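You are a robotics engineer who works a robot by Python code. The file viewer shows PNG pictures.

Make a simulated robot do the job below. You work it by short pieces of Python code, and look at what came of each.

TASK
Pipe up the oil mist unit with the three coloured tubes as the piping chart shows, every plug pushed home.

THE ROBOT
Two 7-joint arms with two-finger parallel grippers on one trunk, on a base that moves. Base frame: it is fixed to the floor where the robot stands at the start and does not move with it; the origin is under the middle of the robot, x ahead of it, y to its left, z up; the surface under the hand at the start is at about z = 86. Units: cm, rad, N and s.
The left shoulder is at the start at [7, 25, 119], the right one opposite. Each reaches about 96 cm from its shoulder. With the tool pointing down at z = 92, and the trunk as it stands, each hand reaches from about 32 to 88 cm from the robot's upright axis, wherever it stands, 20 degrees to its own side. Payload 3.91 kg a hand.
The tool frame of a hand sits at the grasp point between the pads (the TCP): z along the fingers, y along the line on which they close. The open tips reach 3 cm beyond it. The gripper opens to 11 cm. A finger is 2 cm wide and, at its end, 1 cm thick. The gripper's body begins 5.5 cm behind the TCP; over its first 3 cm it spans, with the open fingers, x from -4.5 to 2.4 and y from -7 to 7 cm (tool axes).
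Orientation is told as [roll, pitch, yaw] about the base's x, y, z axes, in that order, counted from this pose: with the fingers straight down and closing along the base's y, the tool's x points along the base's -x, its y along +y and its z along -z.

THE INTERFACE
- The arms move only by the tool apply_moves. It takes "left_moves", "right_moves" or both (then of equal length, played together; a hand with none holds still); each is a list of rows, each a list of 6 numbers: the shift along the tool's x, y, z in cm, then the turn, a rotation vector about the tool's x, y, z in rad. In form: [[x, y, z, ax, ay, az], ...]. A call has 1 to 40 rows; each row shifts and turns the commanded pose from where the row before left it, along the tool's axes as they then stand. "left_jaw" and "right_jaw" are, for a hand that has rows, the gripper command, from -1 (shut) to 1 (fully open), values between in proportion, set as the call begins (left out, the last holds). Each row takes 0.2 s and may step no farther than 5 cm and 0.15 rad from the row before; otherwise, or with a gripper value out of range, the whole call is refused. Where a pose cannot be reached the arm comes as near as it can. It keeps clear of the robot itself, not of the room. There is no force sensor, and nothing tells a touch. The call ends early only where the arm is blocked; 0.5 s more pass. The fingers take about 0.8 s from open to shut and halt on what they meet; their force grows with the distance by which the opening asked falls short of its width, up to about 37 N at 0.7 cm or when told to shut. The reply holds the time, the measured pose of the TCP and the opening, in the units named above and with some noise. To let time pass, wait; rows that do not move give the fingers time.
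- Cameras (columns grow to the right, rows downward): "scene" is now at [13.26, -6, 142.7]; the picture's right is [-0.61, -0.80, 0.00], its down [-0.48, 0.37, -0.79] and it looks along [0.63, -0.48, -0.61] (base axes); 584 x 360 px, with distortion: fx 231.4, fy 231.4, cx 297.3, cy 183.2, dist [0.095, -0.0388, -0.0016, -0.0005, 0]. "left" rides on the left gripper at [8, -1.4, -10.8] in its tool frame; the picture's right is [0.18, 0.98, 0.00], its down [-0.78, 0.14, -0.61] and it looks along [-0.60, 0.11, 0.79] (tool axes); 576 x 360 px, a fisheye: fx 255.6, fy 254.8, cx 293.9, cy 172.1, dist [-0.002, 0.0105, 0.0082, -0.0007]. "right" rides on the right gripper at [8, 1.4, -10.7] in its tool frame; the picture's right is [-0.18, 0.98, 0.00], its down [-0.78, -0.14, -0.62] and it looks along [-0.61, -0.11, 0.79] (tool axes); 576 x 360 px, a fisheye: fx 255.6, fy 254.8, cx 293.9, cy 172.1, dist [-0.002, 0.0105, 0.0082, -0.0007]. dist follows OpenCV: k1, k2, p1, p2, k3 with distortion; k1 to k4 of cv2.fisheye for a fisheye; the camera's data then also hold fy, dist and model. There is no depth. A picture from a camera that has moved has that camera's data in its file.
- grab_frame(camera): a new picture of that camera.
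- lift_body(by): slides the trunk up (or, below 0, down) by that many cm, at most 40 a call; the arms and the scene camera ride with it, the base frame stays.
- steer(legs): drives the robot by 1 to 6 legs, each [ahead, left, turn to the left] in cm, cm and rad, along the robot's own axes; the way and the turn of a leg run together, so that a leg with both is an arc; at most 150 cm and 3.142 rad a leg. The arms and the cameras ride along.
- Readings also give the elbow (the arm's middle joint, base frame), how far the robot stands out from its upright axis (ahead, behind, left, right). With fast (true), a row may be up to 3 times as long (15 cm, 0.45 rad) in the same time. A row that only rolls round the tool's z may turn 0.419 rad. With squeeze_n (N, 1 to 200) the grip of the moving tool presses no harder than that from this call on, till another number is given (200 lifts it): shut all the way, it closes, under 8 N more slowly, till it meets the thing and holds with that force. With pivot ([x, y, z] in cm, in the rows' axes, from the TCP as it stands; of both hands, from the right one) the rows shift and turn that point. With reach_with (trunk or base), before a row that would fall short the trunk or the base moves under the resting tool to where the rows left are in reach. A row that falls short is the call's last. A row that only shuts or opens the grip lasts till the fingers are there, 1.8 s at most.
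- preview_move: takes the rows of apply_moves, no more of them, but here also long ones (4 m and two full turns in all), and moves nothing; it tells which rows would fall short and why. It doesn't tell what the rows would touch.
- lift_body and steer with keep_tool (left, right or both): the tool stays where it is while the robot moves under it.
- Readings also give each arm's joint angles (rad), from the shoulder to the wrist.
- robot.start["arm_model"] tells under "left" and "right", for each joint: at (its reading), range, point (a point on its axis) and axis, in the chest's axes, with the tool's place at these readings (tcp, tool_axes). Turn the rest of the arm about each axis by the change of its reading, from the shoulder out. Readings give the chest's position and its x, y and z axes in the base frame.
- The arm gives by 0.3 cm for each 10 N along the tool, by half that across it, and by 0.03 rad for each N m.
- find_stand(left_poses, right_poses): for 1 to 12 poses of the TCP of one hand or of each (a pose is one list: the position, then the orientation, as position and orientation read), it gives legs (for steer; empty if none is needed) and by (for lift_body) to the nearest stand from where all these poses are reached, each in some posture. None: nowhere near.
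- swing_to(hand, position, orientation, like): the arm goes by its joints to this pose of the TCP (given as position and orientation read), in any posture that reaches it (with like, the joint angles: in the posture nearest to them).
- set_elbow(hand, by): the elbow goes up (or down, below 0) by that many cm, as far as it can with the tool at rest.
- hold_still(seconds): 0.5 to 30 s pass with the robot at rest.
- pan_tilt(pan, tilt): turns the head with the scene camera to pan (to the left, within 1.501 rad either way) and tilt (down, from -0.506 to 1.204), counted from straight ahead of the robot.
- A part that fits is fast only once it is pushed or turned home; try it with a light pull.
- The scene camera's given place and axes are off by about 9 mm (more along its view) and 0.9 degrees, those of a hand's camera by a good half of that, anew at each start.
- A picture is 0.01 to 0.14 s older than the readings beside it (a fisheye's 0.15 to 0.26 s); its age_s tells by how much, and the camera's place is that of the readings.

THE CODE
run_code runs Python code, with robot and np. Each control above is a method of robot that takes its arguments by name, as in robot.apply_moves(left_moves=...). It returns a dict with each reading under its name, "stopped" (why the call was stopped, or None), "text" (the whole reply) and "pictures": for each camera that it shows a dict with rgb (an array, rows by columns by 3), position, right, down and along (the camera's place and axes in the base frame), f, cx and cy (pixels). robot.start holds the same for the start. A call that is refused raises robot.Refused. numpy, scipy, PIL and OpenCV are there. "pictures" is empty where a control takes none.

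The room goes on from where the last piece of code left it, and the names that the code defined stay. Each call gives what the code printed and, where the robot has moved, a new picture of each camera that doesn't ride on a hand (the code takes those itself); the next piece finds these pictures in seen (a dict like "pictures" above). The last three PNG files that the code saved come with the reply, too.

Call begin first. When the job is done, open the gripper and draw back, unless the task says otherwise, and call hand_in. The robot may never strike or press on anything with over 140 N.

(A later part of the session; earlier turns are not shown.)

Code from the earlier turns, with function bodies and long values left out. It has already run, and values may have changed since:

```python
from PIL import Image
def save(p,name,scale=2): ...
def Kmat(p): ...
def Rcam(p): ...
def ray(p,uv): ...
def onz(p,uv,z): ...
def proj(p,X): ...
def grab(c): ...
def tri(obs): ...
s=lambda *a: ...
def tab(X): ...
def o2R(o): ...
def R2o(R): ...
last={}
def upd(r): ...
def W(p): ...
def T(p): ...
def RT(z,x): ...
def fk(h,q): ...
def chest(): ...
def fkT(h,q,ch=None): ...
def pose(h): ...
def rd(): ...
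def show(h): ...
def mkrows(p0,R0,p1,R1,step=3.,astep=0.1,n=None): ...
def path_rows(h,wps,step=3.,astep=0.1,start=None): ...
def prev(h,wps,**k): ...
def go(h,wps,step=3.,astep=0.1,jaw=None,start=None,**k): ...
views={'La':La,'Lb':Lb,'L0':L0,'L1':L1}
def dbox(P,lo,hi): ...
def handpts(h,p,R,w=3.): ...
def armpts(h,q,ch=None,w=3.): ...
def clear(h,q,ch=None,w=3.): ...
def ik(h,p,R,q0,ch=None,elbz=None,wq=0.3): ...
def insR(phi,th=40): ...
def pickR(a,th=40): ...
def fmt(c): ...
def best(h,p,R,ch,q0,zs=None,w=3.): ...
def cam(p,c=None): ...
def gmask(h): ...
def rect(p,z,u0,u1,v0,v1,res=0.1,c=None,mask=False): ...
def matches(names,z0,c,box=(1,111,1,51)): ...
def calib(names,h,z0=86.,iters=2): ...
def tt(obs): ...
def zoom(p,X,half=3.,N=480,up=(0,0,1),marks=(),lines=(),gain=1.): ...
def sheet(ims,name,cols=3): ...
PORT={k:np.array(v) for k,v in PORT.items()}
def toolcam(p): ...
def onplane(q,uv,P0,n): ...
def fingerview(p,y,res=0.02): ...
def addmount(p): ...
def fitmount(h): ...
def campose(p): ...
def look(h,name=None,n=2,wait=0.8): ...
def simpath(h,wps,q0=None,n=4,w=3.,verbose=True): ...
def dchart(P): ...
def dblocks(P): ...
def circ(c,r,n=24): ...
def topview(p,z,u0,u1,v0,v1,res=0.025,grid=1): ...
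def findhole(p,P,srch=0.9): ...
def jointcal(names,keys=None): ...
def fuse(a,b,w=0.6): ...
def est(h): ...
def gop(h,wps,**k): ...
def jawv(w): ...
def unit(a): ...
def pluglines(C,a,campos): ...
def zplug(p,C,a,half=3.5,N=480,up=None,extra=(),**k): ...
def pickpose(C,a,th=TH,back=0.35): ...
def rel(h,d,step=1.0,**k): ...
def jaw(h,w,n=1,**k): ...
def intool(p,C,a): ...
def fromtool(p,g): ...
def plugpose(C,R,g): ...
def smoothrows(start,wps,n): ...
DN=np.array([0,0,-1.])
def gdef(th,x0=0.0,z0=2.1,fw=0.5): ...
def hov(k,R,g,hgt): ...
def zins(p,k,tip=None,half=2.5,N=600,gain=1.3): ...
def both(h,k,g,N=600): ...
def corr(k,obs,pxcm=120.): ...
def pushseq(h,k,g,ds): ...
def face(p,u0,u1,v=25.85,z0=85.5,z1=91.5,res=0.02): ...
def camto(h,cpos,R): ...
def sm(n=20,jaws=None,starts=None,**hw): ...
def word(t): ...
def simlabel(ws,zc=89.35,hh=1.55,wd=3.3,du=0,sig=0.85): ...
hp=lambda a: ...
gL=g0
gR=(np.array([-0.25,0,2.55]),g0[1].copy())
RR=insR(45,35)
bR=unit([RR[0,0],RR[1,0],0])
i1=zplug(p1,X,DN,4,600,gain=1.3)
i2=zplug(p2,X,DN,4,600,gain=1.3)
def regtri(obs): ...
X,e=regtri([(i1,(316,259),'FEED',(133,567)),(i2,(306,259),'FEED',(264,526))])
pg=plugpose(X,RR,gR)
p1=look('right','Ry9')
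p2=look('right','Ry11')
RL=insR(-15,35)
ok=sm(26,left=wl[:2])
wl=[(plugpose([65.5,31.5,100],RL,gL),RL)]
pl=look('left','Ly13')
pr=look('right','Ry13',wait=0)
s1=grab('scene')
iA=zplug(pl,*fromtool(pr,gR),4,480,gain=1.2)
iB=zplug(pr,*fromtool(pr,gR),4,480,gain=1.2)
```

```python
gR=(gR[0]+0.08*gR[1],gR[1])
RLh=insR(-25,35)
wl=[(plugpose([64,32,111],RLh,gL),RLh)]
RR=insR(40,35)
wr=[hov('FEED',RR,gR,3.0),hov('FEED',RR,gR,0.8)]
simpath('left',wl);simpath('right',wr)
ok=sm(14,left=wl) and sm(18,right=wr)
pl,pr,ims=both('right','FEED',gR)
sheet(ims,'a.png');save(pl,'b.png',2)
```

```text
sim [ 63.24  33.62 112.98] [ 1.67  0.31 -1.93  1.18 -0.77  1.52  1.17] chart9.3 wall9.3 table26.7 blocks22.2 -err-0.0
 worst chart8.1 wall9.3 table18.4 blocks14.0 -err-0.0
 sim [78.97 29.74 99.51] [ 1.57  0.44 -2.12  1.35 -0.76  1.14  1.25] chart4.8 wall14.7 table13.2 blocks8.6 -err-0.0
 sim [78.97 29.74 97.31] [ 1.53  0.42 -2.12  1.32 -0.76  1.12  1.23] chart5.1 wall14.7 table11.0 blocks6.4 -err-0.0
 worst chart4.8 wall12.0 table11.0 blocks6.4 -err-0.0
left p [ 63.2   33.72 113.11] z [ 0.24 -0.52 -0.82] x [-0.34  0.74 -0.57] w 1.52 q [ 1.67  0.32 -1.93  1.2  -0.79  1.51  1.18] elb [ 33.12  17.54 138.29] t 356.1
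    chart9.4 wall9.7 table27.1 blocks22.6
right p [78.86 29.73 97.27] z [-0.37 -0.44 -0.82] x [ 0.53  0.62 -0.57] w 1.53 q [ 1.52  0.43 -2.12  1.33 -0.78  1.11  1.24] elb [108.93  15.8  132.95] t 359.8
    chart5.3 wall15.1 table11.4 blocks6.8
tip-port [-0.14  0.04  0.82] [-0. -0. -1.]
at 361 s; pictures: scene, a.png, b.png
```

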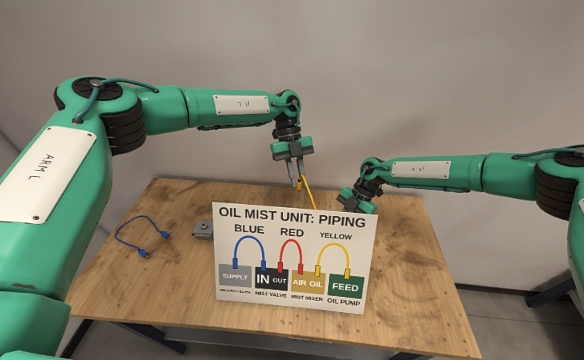

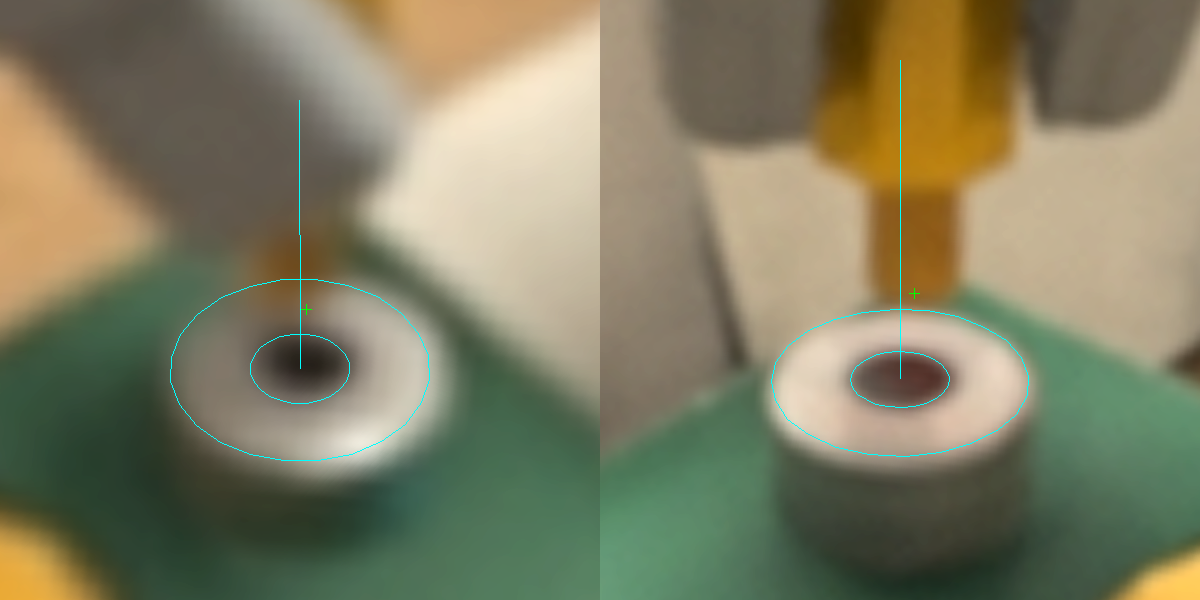

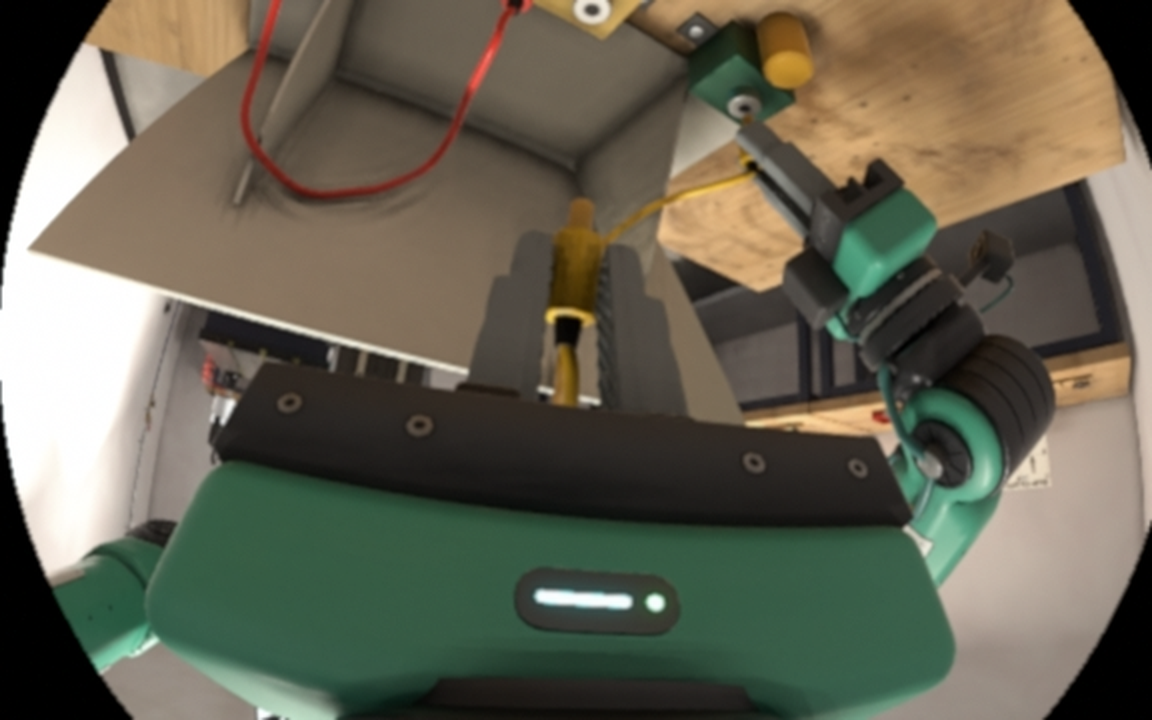

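```python
rel('right',corr('FEED',[(pl,11),(pr,-13)]))
pl,pr=pushseq('right','FEED',gR,[0.55,0.8])
```

```text
corr [ 0.02 -0.13]
right p [78.87 29.52 97.21] z [-0.37 -0.44 -0.82] x [ 0.53  0.62 -0.57] w 1.53 q [ 1.52  0.43 -2.12  1.33 -0.78  1.1   1.24] elb [108.79  16.13 132.64] t 361.3
right p [78.86 29.61 96.61] z [-0.37 -0.44 -0.82] x [ 0.53  0.62 -0.57] w 1.53 q [ 1.51  0.43 -2.12  1.32 -0.78  1.1   1.23] elb [108.88  16.09 132.5 ] t 362.3
   tip-port [-0.01 -0.    0.11] [ 0. -0. -1.]
right p [78.79 29.65 95.97] z [-0.37 -0.44 -0.82] x [ 0.53  0.62 -0.58] w 1.53 q [ 1.5   0.42 -2.12  1.31 -0.78  1.1   1.23] elb [108.64  16.06 131.84] t 364.0
   tip-port [-0.08 -0.05 -0.44] [-0. -0. -1.]
at 365 s; pictures: scene, a.png
```

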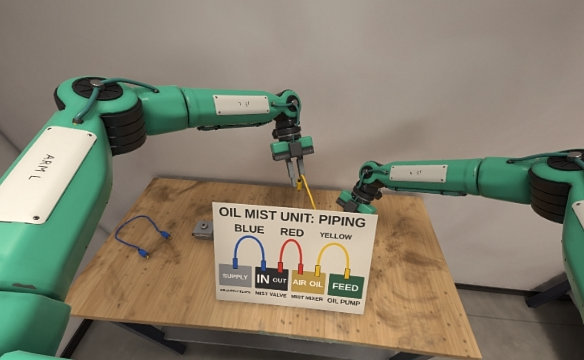

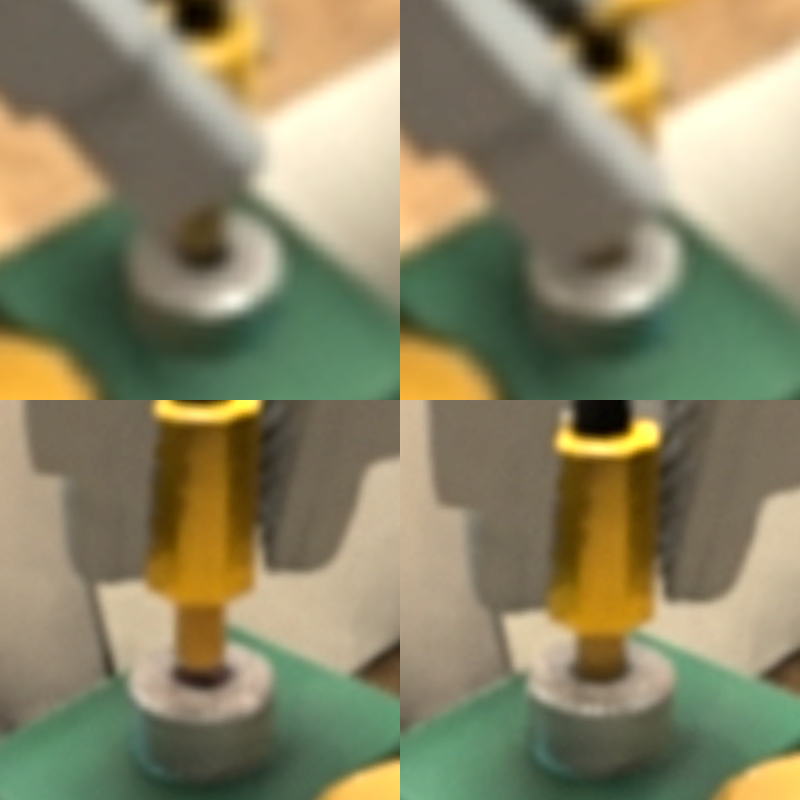

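```python
pl,pr=pushseq('right','FEED',gR,[0.8,0.45,0.35])
```

```text
right p [78.78 29.56 95.57] z [-0.38 -0.44 -0.81] x [ 0.53  0.62 -0.58] w 1.53 q [ 1.48  0.42 -2.12  1.29 -0.78  1.1   1.21] elb [108.36  15.97 131.14] t 365.9
   tip-port [-0.09 -0.02 -1.  ] [-0.01 -0.01 -1.  ]
right p [78.81 29.44 95.08] z [-0.38 -0.45 -0.81] x [ 0.53  0.62 -0.58] w 1.53 q [ 1.48  0.41 -2.11  1.28 -0.78  1.1   1.21] elb [108.44  16.25 130.68] t 367.8
   tip-port [-0.16 -0.03 -1.47] [-0.01 -0.   -1.  ]
right p [78.79 29.6  94.95] z [-0.38 -0.45 -0.81] x [ 0.52  0.62 -0.58] w 1.53 q [ 1.47  0.41 -2.11  1.28 -0.78  1.1   1.2 ] elb [108.16  16.09 130.6 ] t 369.2
   tip-port [-0.14  0.05 -1.55] [-0.01 -0.01 -1.  ]
at 370 s; pictures: scene, a.png
```

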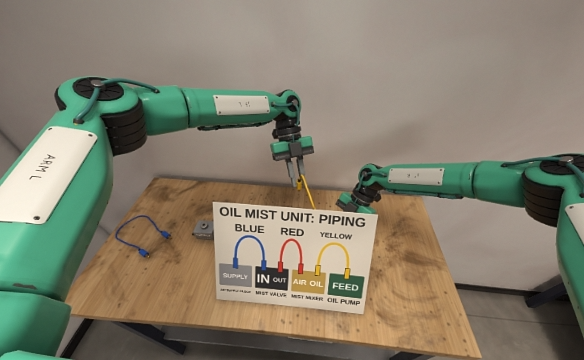

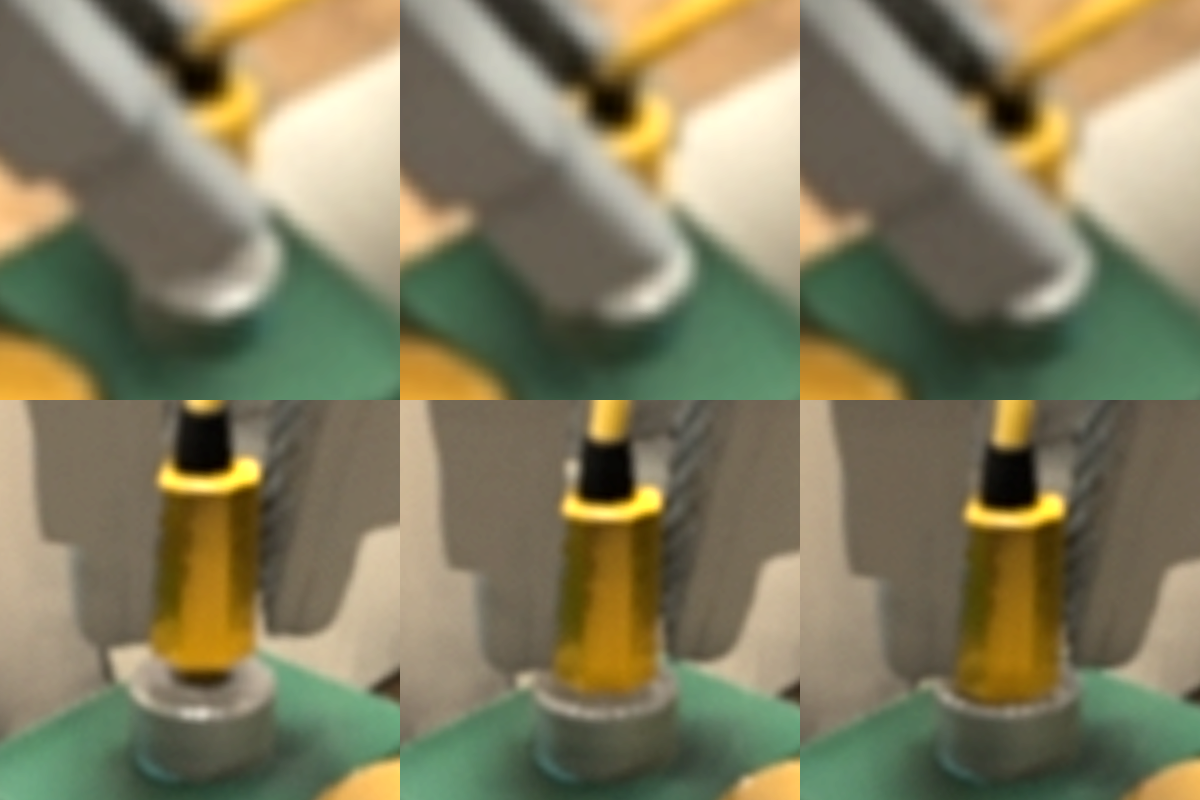

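```python
pl,pr=pushseq('right','FEED',gR,[0.15,-0.7,-0.3])
rel('right',[0,0,-0.3],step=0.3)
jaw('right',3.0)
pR,RRc=est('right')
sm(10,right=[(pR-RRc[:,2]*3.5,RRc)]);p2=look('right')
zoom(p2,PORT['FEED']+[0,0,1.2],3,500,gain=1.3).save('b.png')
wl=[(plugpose([65.3,30.5,102],RL,gL),RL),hov('OIL',RL,gL,3.0),hov('OIL',RL,gL,0.8)]
simpath('left',wl)
sm(26,left=wl)
pl,pr,ims=both('left','OIL',gL)
sheet(ims+[Image.fromarray(q['rgb']).resize((600,375)) for q in(pl,pr)],'c.png',2)
```

```text
right p [78.8  29.59 94.95] z [-0.38 -0.45 -0.81] x [ 0.52  0.62 -0.58] w 1.53 q [ 1.47  0.41 -2.11  1.28 -0.78  1.1   1.2 ] elb [108.16  16.09 130.6 ] t 370.2
   tip-port [-0.14  0.05 -1.55] [-0.01 -0.01 -1.  ]
right p [78.79 29.59 94.95] z [-0.38 -0.44 -0.81] x [ 0.53  0.62 -0.58] w 1.53 q [ 1.48  0.41 -2.12  1.29 -0.78  1.1   1.21] elb [108.28  16.16 130.8 ] t 372.0
   tip-port [ 0.09 -0.15 -1.6 ] [-0.01 -0.   -1.  ]
right p [78.78 29.56 94.96] z [-0.38 -0.44 -0.82] x [ 0.53  0.62 -0.58] w 1.53 q [ 1.48  0.42 -2.12  1.3  -0.79  1.09  1.22] elb [108.56  15.92 131.14] t 373.5
   tip-port [-0.13 -0.03 -1.59] [-0.  0. -1.]
right p [78.78 29.55 94.96] z [-0.38 -0.44 -0.82] x [ 0.53  0.62 -0.58] w 1.53 q [ 1.48  0.42 -2.12  1.3  -0.79  1.09  1.22] elb [108.45  15.98 131.1 ] t 374.8
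width 3.06
right p [80.24 31.19 97.73] z [-0.37 -0.44 -0.82] x [ 0.53  0.63 -0.57] w 3.06 q [ 1.52  0.44 -2.1   1.28 -0.78  1.15  1.21] elb [109.32  15.72 132.64] t 377.5
    chart6.4 wall13.7 table11.6 blocks7.0
 sim [ 64.84  32.23 103.98] [ 1.53  0.21 -1.97  1.09 -0.87  1.5   0.99] chart7.6 wall10.1 table17.7 blocks13.1 -err-0.0
 sim [64.64 30.12 99.46] [ 1.47  0.23 -2.    1.14 -0.9   1.42  1.  ] chart7.4 wall12.2 table13.2 blocks8.6 -err-0.0
 sim [64.64 30.12 97.26] [ 1.44  0.21 -2.01  1.1  -0.91  1.4   0.97] chart6.1 wall12.2 table11.0 blocks6.4 -err-0.0
 worst chart6.1 wall9.7 table11.0 blocks6.4 -err-0.0
left p [64.73 29.97 97.26] z [ 0.15 -0.55 -0.82] x [-0.22  0.79 -0.57] w 1.52 q [ 1.44  0.22 -2.    1.12 -0.93  1.4   0.99] elb [ 36.98  18.11 129.36] t 383.6
    chart6.0 wall12.6 table11.1 blocks6.5
tip-port [ 0.14 -0.07  0.75] [-0. -0. -1.]
at 384 s; pictures: scene, a.png, b.png, c.png
```

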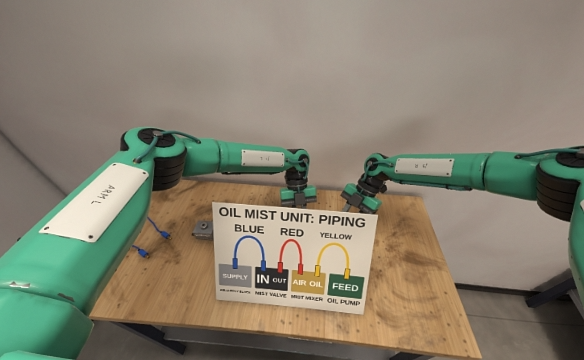

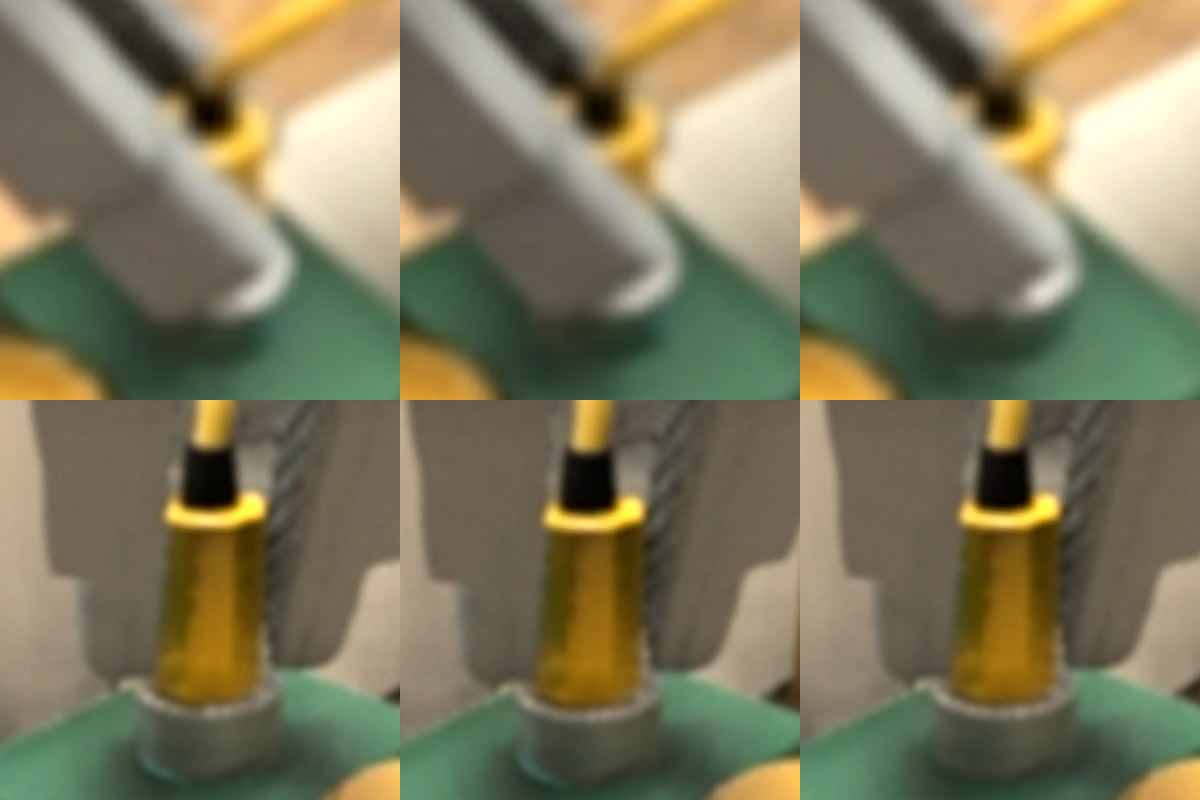

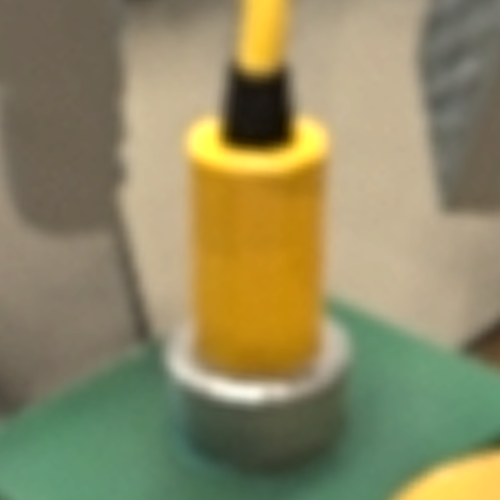

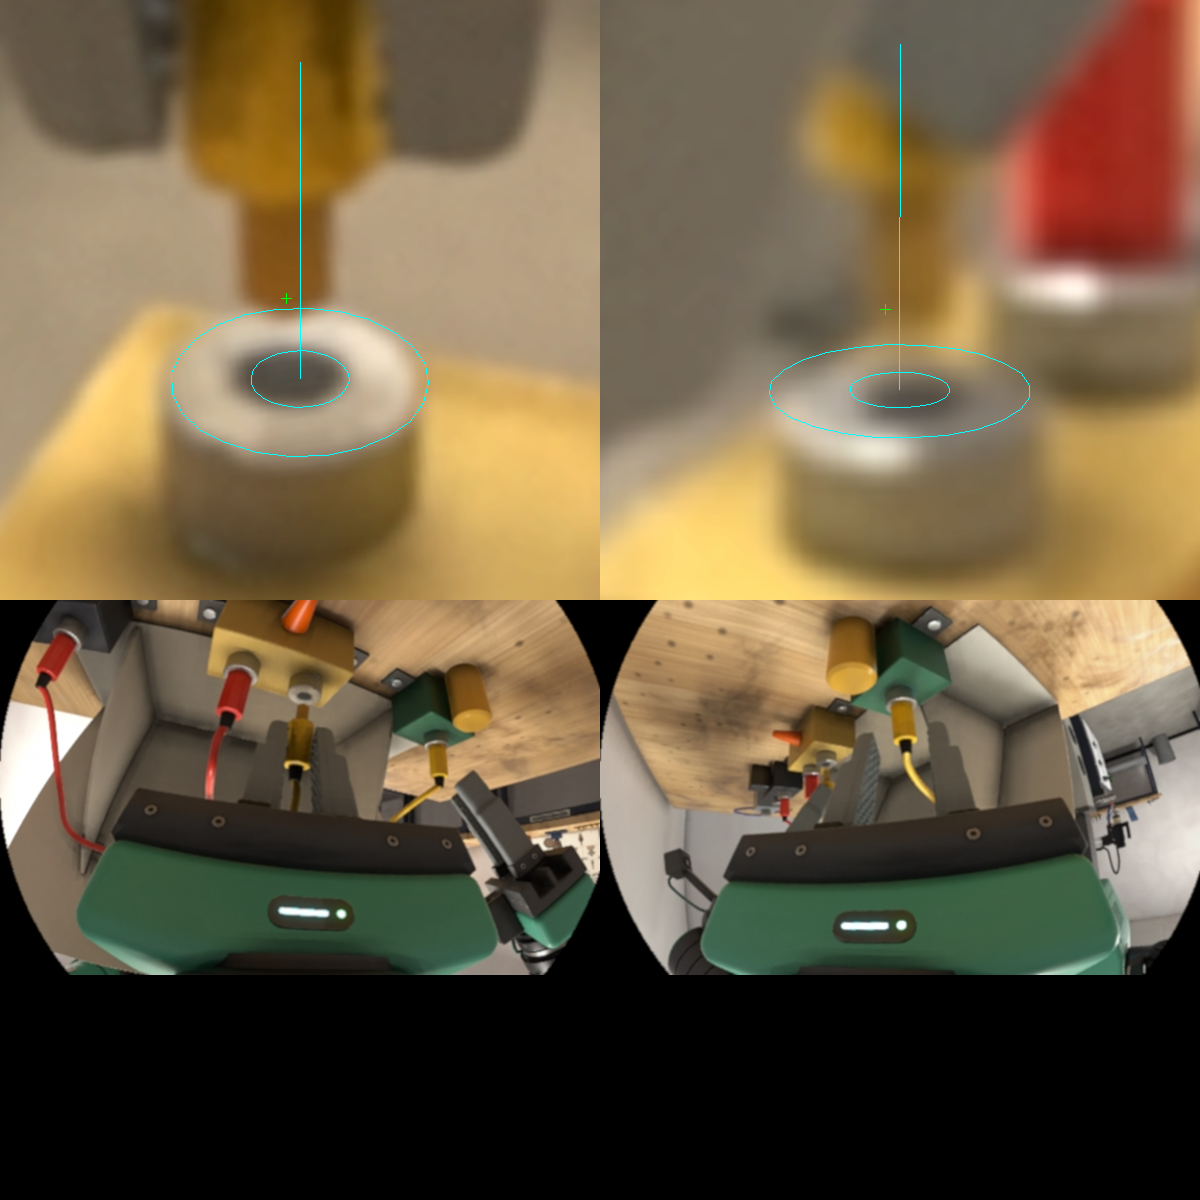

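```python
rel('left',corr('OIL',[(pl,4),(pr,5)]))
pl,pr=pushseq('left','OIL',gL,[0.5,0.8])
```

```text
corr [-0.04  0.03]
left p [64.69 29.98 97.26] z [ 0.15 -0.55 -0.82] x [-0.22  0.79 -0.57] w 1.52 q [ 1.44  0.22 -2.    1.12 -0.93  1.4   0.99] elb [ 36.98  18.11 129.36] t 384.9
left p [64.46 30.04 96.84] z [ 0.15 -0.55 -0.82] x [-0.22  0.79 -0.57] w 1.52 q [ 1.43  0.22 -2.    1.11 -0.93  1.4   0.99] elb [ 37.    17.89 129.39] t 386.0
   tip-port [-0.14 -0.21  0.14] [-0. -0. -1.]
left p [64.54 30.02 96.1 ] z [ 0.15 -0.56 -0.82] x [-0.21  0.79 -0.57] w 1.52 q [ 1.42  0.21 -2.    1.1  -0.94  1.4   0.98] elb [ 37.14  17.74 128.75] t 387.8
   tip-port [-0.02 -0.17 -0.4 ] [-0. -0. -1.]
at 389 s; pictures: scene, a.png
```

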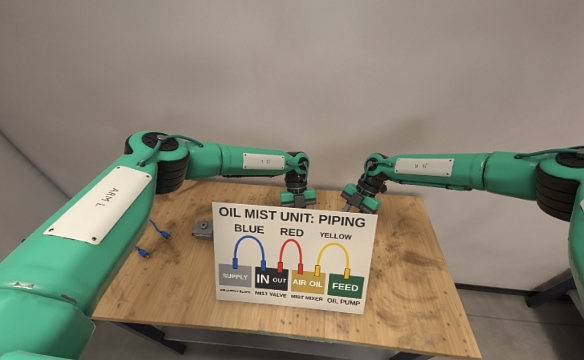

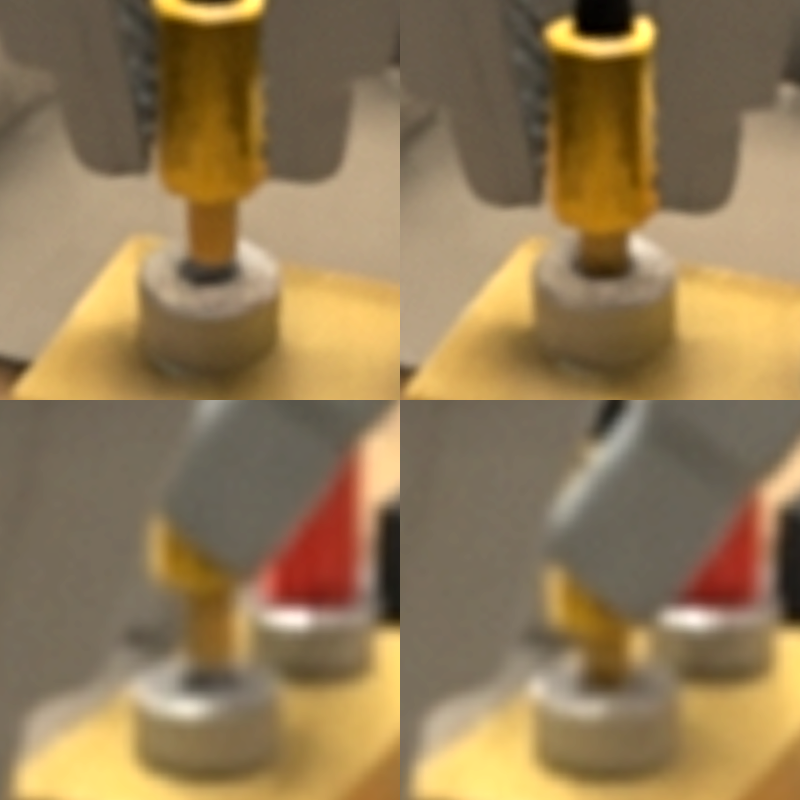

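```python
pl,pr=pushseq('left','OIL',gL,[0.8,0.45,0.4])
```

```text
left p [64.59 30.11 95.44] z [ 0.15 -0.56 -0.82] x [-0.21  0.79 -0.57] w 1.52 q [ 1.41  0.21 -2.    1.07 -0.94  1.4   0.96] elb [ 37.53  17.86 128.39] t 389.7
   tip-port [ 0.02 -0.15 -0.95] [-0.   -0.01 -1.  ]
left p [64.62 30.07 95.15] z [ 0.14 -0.56 -0.81] x [-0.21  0.79 -0.58] w 1.52 q [ 1.4   0.2  -2.    1.06 -0.94  1.41  0.96] elb [ 37.84  17.9  127.95] t 391.5
   tip-port [ 0.17 -0.17 -1.26] [-0.01 -0.01 -1.  ]
left p [64.61 29.96 95.  ] z [ 0.15 -0.56 -0.81] x [-0.21  0.79 -0.58] w 1.52 q [ 1.4   0.2  -2.    1.06 -0.94  1.4   0.95] elb [ 38.05  18.03 127.97] t 393.0
   tip-port [-0.02 -0.1  -1.57] [ 0.   -0.01 -1.  ]
at 394 s; pictures: scene, a.png
```

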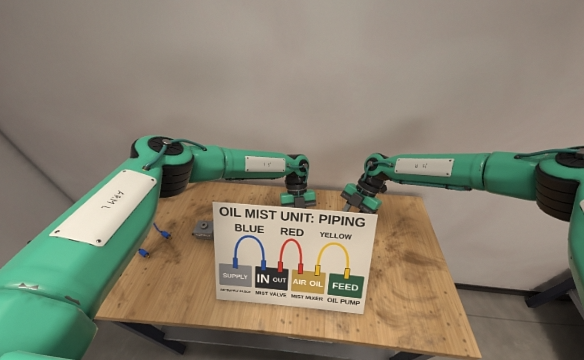

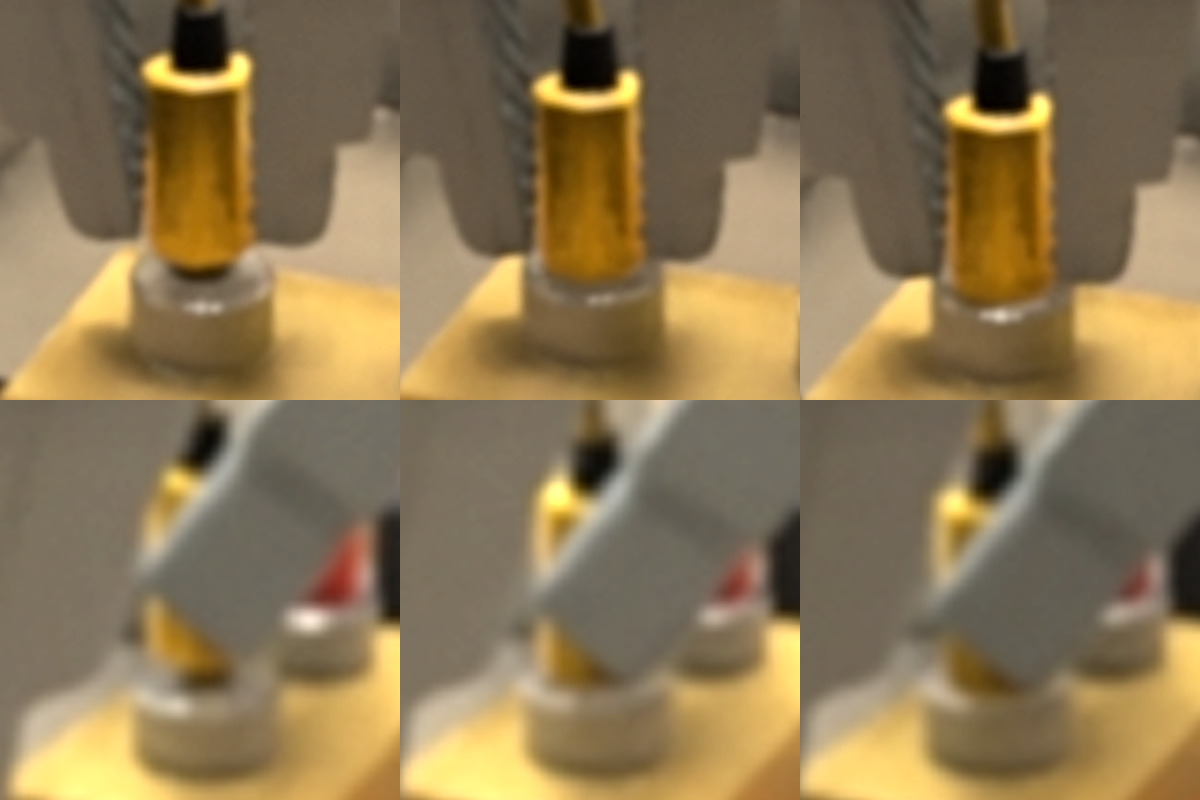

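```python
pl,pr=pushseq('left','OIL',gL,[0.15,-0.72,-0.3])
rel('left',[0,0,-0.3],step=0.3)
jaw('left',2.5)
pL,RLc=est('left')
sm(10,left=[(pL-RLc[:,2]*4,RLc)]);pl=look('left');pr=look('right',wait=0)
sheet([zoom(pl,PORT[k]+[0,0,1.2],3,400,gain=1.3) for k in('AIR','OIL','FEED')]+[zoom(pr,PORT[k]+[0,0,1.2],3,400,gain=1.3) for k in('AIR','OIL','FEED')],'b.png');save(pl,'c.png',2)
```

```text
left p [64.61 29.97 94.99] z [ 0.15 -0.56 -0.81] x [-0.21  0.79 -0.58] w 1.52 q [ 1.39  0.2  -2.    1.05 -0.94  1.41  0.95] elb [ 37.97  17.79 127.98] t 394.2
   tip-port [ 0.04 -0.17 -1.37] [ 0.   -0.01 -1.  ]
left p [64.61 29.95 95.  ] z [ 0.15 -0.56 -0.82] x [-0.21  0.79 -0.58] w 1.52 q [ 1.4   0.2  -2.    1.07 -0.94  1.4   0.96] elb [ 37.71  17.94 127.92] t 396.1
   tip-port [ 0.1  -0.2  -1.38] [-0. -0. -1.]
left p [64.62 29.95 95.  ] z [ 0.15 -0.56 -0.82] x [-0.21  0.79 -0.58] w 1.52 q [ 1.4   0.2  -2.    1.07 -0.94  1.4   0.96] elb [ 37.71  17.94 127.92] t 397.5
   tip-port [ 0.1  -0.08 -1.43] [-0. -0. -1.]
left p [64.62 29.95 95.  ] z [ 0.14 -0.56 -0.82] x [-0.21  0.79 -0.58] w 1.52 q [ 1.4   0.2  -2.    1.07 -0.94  1.4   0.96] elb [ 37.59  17.72 128.04] t 398.8
width 2.53
left p [64.09 32.38 98.04] z [ 0.15 -0.55 -0.82] x [-0.21  0.79 -0.57] w 2.53 q [ 1.45  0.2  -2.    1.03 -0.91  1.45  0.94] elb [ 38.04  18.22 129.89] t 401.7
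    chart6.9 wall10.4 table11.9 blocks7.4
at 403 s; pictures: scene, a.png, b.png, c.png
```

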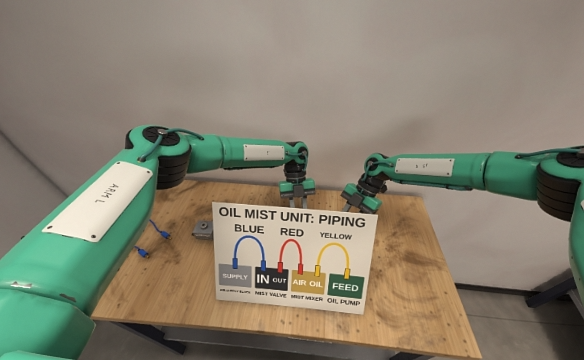

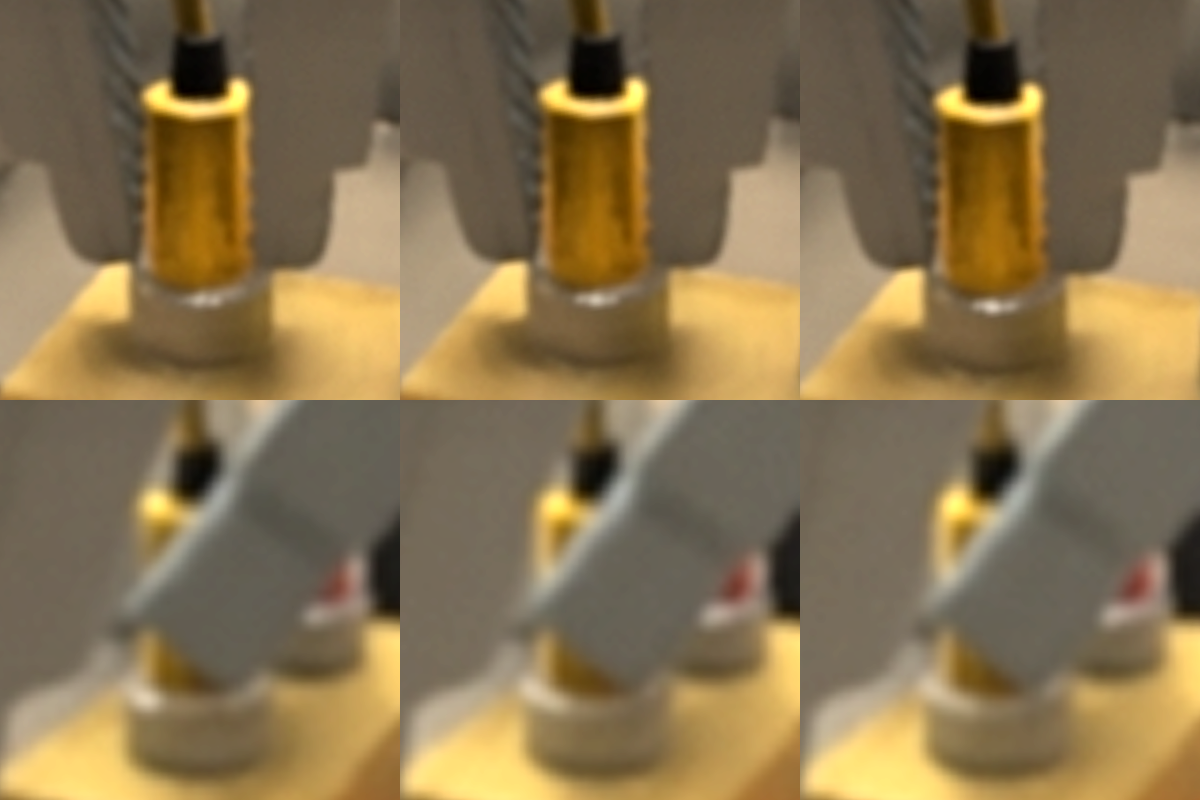

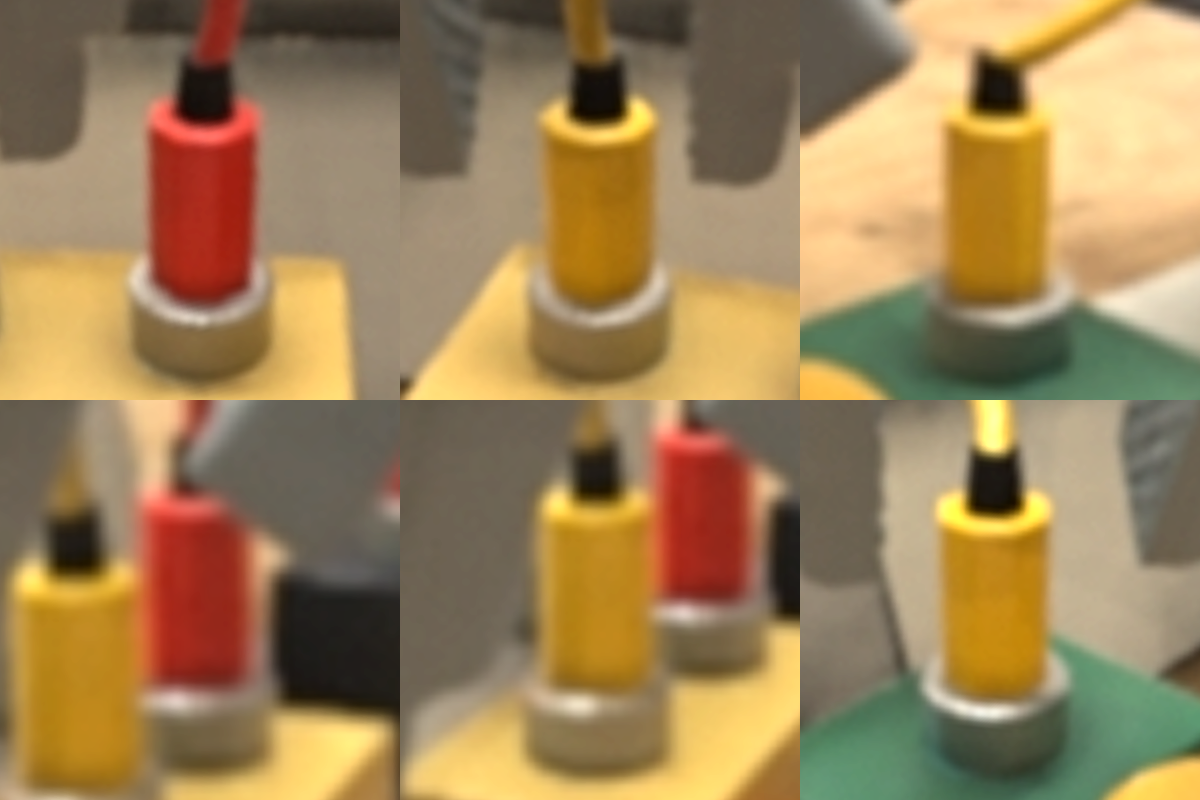

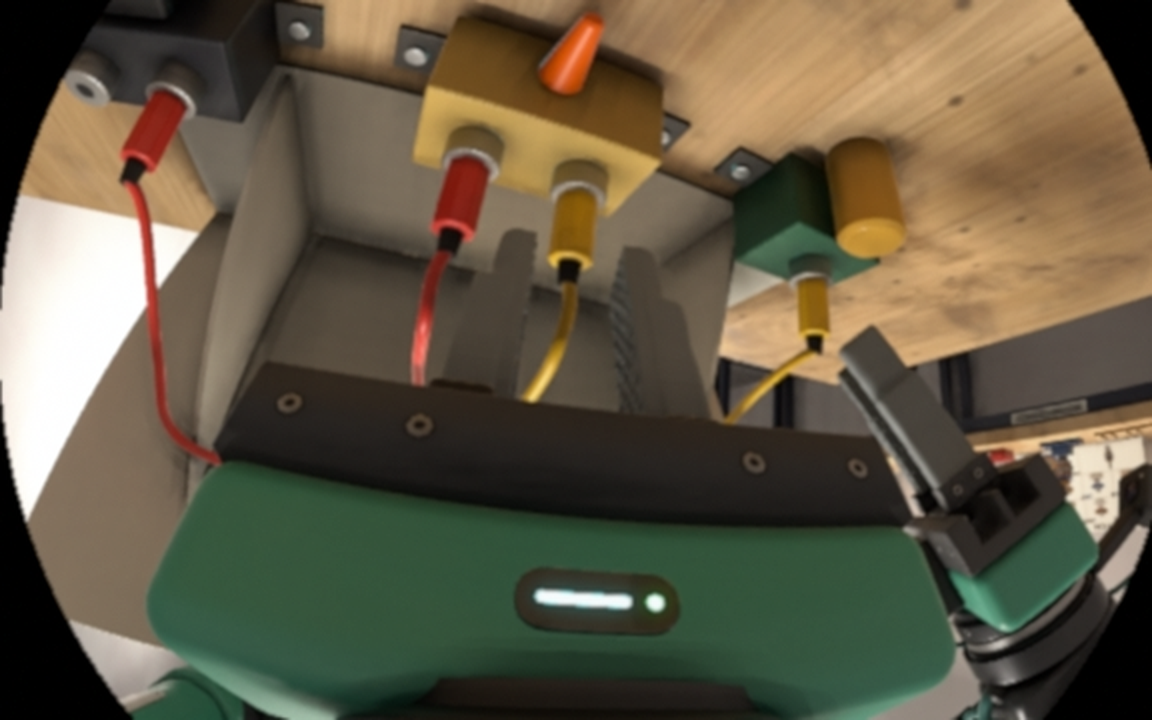

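```python
pR,RRc=est('right')
wl=[(pL-RLc[:,2]*4+[-0.6,3,3],RLc),([60,35,112],RLc),([52,34,124],RT([0,0,-1],[0,1,0]))]
wr=[(pR+[2,2.5,3],RRc),([86,35,112],RRc),([90,33,124],RT([0,0,-1],[0,1,0]))]
simpath('left',wl);simpath('right',wr)
ok=sm(28,left=wl,right=wr)
pl=look('left','Lz0');save(pl,'a.png',2)
```

```text
sim [ 63.45  35.29 101.12] [ 1.47  0.16 -1.98  0.9  -0.89  1.55  0.88] chart9.1 wall7.0 table14.8 blocks11.0 -err-0.0
 sim [ 60.  35. 112.] [ 1.64  0.29 -1.94  1.09 -0.84  1.64  0.96] chart11.0 wall7.3 table25.7 blocks21.5 -err-0.0
 sim [ 52.  34. 124.] [ 1.99  0.58 -1.98  1.63 -1.23  1.4   0.94] chart15.7 wall13.1 table37.9 blocks33.3 -err-0.0
 worst chart7.6 wall7.0 table12.6 blocks8.2 -err-0.0
 sim [ 82.36  33.67 100.76] [ 1.55  0.44 -2.08  1.2  -0.75  1.25  1.16] chart8.2 wall10.8 table14.5 blocks9.9 -err-0.0
 sim [ 86.  35. 112.] [ 1.72  0.53 -2.06  1.26 -0.71  1.41  1.19] chart10.6 wall9.5 table25.7 blocks21.6 -err-0.0
 sim [ 90.  33. 124.] [ 2.07  0.65 -2.09  1.68 -1.19  1.35  0.88] chart15.4 wall14.1 table37.9 blocks34.0 -err-0.0
 worst chart7.0 wall9.5 table12.3 blocks7.7 -err-0.0
left p [ 51.9   33.95 124.05] z [ 0. -0. -1.] x [-0.01  1.   -0.  ] w 2.53 q [ 1.99  0.59 -1.97  1.65 -1.23  1.4   0.96] elb [ 23.14  10.8  148.92] t 408.4
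    chart15.6 wall13.6 table38.2 blocks33.6
right p [ 89.85  33.13 123.91] z [ 0. -0. -1.] x [0. 1. 0.] w 3.06 q [ 2.08  0.65 -2.1   1.69 -1.19  1.34  0.89] elb [116.67   8.35 150.78] t 408.4
    chart15.2 wall14.5 table38.0 blocks34.1
at 409 s; pictures: scene, a.png
```

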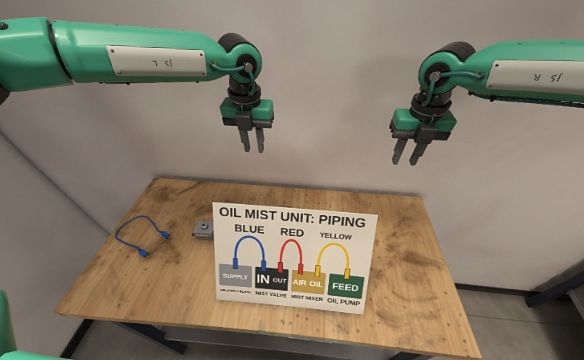

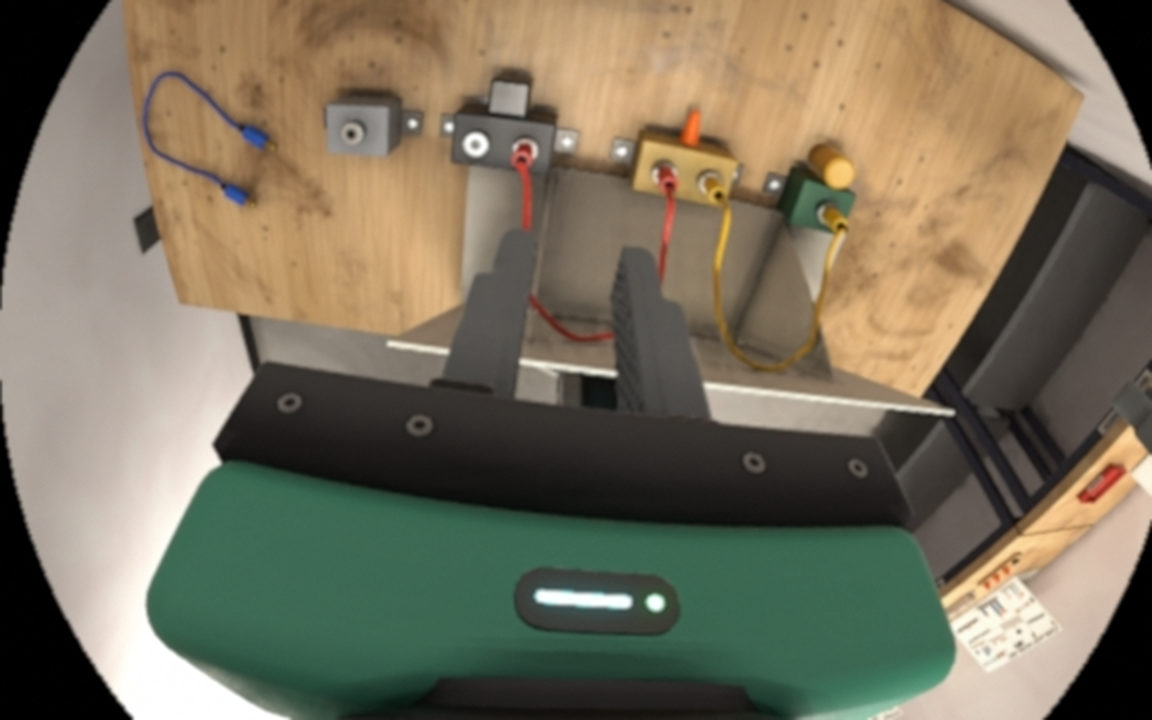

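```python
r=upd(robot.steer(legs=[[0,28,0]]));rd();print(chest()[0],r['robot x, y, heading']);show('left');show('right')
C=np.array([18.2,25.96,86.84]);a=unit([0.86,-0.5,0])
sheet([topview(views[n],86.84,11,23,16,30) for n in('Lj','Lg','Ly1')],'a.png',3)
pp,Rp=pickpose(C,a)
wl=[([19,28,108],RT([0,0,-1],[1,0,0])),(pp+[0,0,10],pickR(a,60)),(pp+[0,0,3],Rp),(pp,Rp)]
q=simpath('left',wl,w=3.6);prev('left',wl)
```

```text
[ 41.13 -27.36 135.62] [19.76, -9.45, -0.41]
left p [ 23.65  33.85 123.98] z [ 0. -0. -1.] x [-0.01  1.   -0.  ] w 2.53 q [ 1.99  0.59 -1.97  1.64 -1.23  1.4   0.95] elb [ -4.92  10.07 148.84] t 412.1
right p [ 61.67  33.03 123.87] z [ 0. -0. -1.] x [-0.  1. -0.] w 3.06 q [ 2.08  0.65 -2.1   1.69 -1.19  1.34  0.89] elb [ 88.51   8.25 150.85] t 412.1
 sim [ 19.  28. 108.] [ 1.74  0.75 -2.02  1.84 -1.54  1.21 -0.52] chart15.4 wall22.8 table21.9 blocks19.8 -err-0.0
 sim [16.49 26.95 98.63] [ 1.41  0.86 -1.88  1.58 -1.11  1.09 -1.6 ] chart21.9 wall20.3 table12.4 blocks13.5 -err-0.0
 sim [16.49 26.95 91.63] [ 1.13  0.76 -1.73  1.19 -0.7   1.29 -2.05] chart28.5 wall18.0 table5.1 blocks10.9 -err-0.0
 sim [16.49 26.95 88.63] [ 1.08  0.71 -1.73  1.11 -0.7   1.29 -2.1 ] chart29.0 wall18.0 table2.1 blocks10.8 -err-0.0
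 worst chart15.4 wall15.1 table2.1 blocks10.8 -err-0.0
12 every row is in reach
at 412 s; pictures: scene, a.png
```

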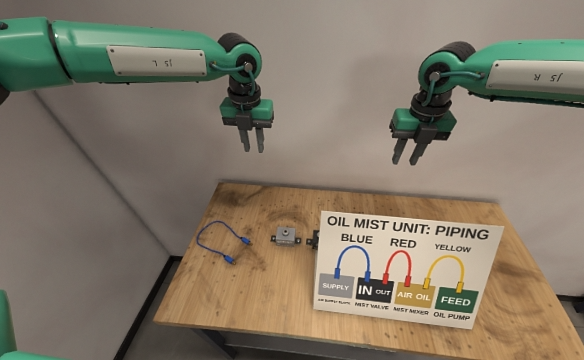

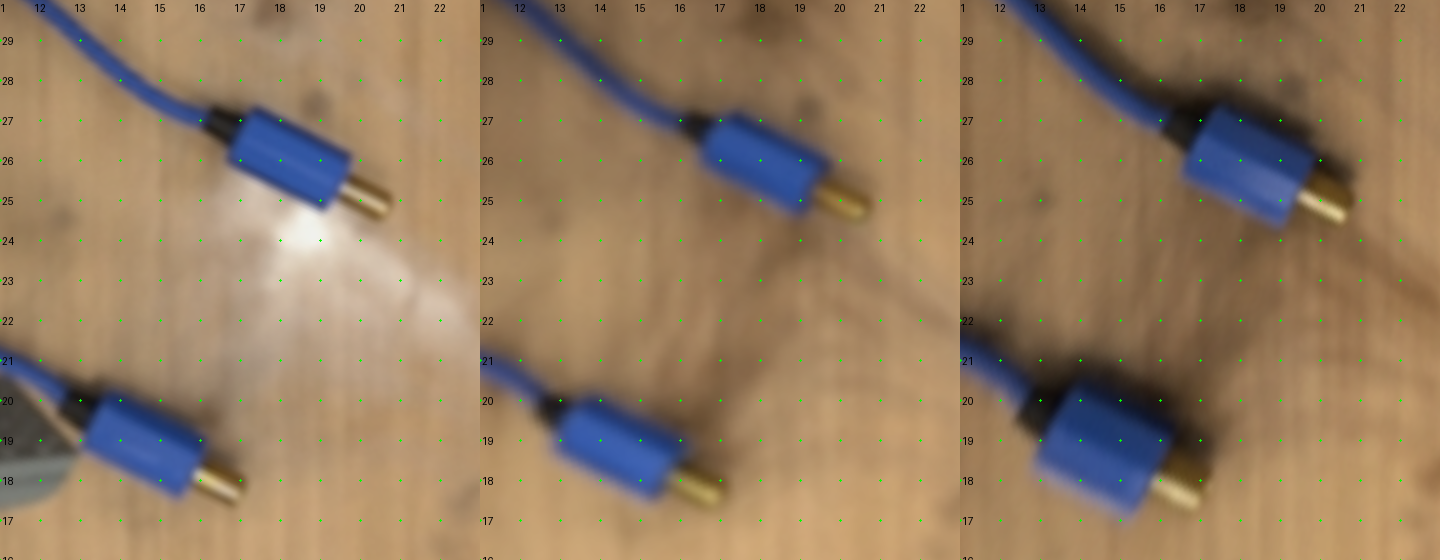

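```python
C=np.array([18.2,26.0,86.84]);a=unit([0.893,-0.451,0]);pp,Rp=pickpose(C,a)
ok=sm(26,left=wl[:1],jaws={'left':3.6}) and sm(26,left=[(pp+[0,0,10],pickR(a,60)),(pp+[0,0,3],Rp)])
p=look('left','Lb1');print(p['pose'][0],pp)
i1=zplug(p,C,a,3.5,600);sheet([i1],'a.png')
```

```text
left p [ 19.03  27.91 107.98] z [-0.  0. -1.] x [ 1.  0. -0.] w 3.62 q [ 1.74  0.76 -2.02  1.86 -1.55  1.22 -0.51] elb [-10.28   8.62 139.78] t 418.0
    chart15.4 wall23.2 table22.1 blocks20.1
left p [16.23 26.9  91.72] z [ 0.73 -0.37 -0.57] x [ 0.51 -0.26  0.82] w 3.62 q [ 1.08  0.79 -1.67  1.22 -0.73  1.24 -2.01] elb [-11.1    4.85 121.96] t 423.4
    chart28.7 wall19.2 table5.3 blocks11.4
[16.26 26.88 91.57] [16.43 26.89 88.63]
at 424 s; pictures: scene, a.png
```

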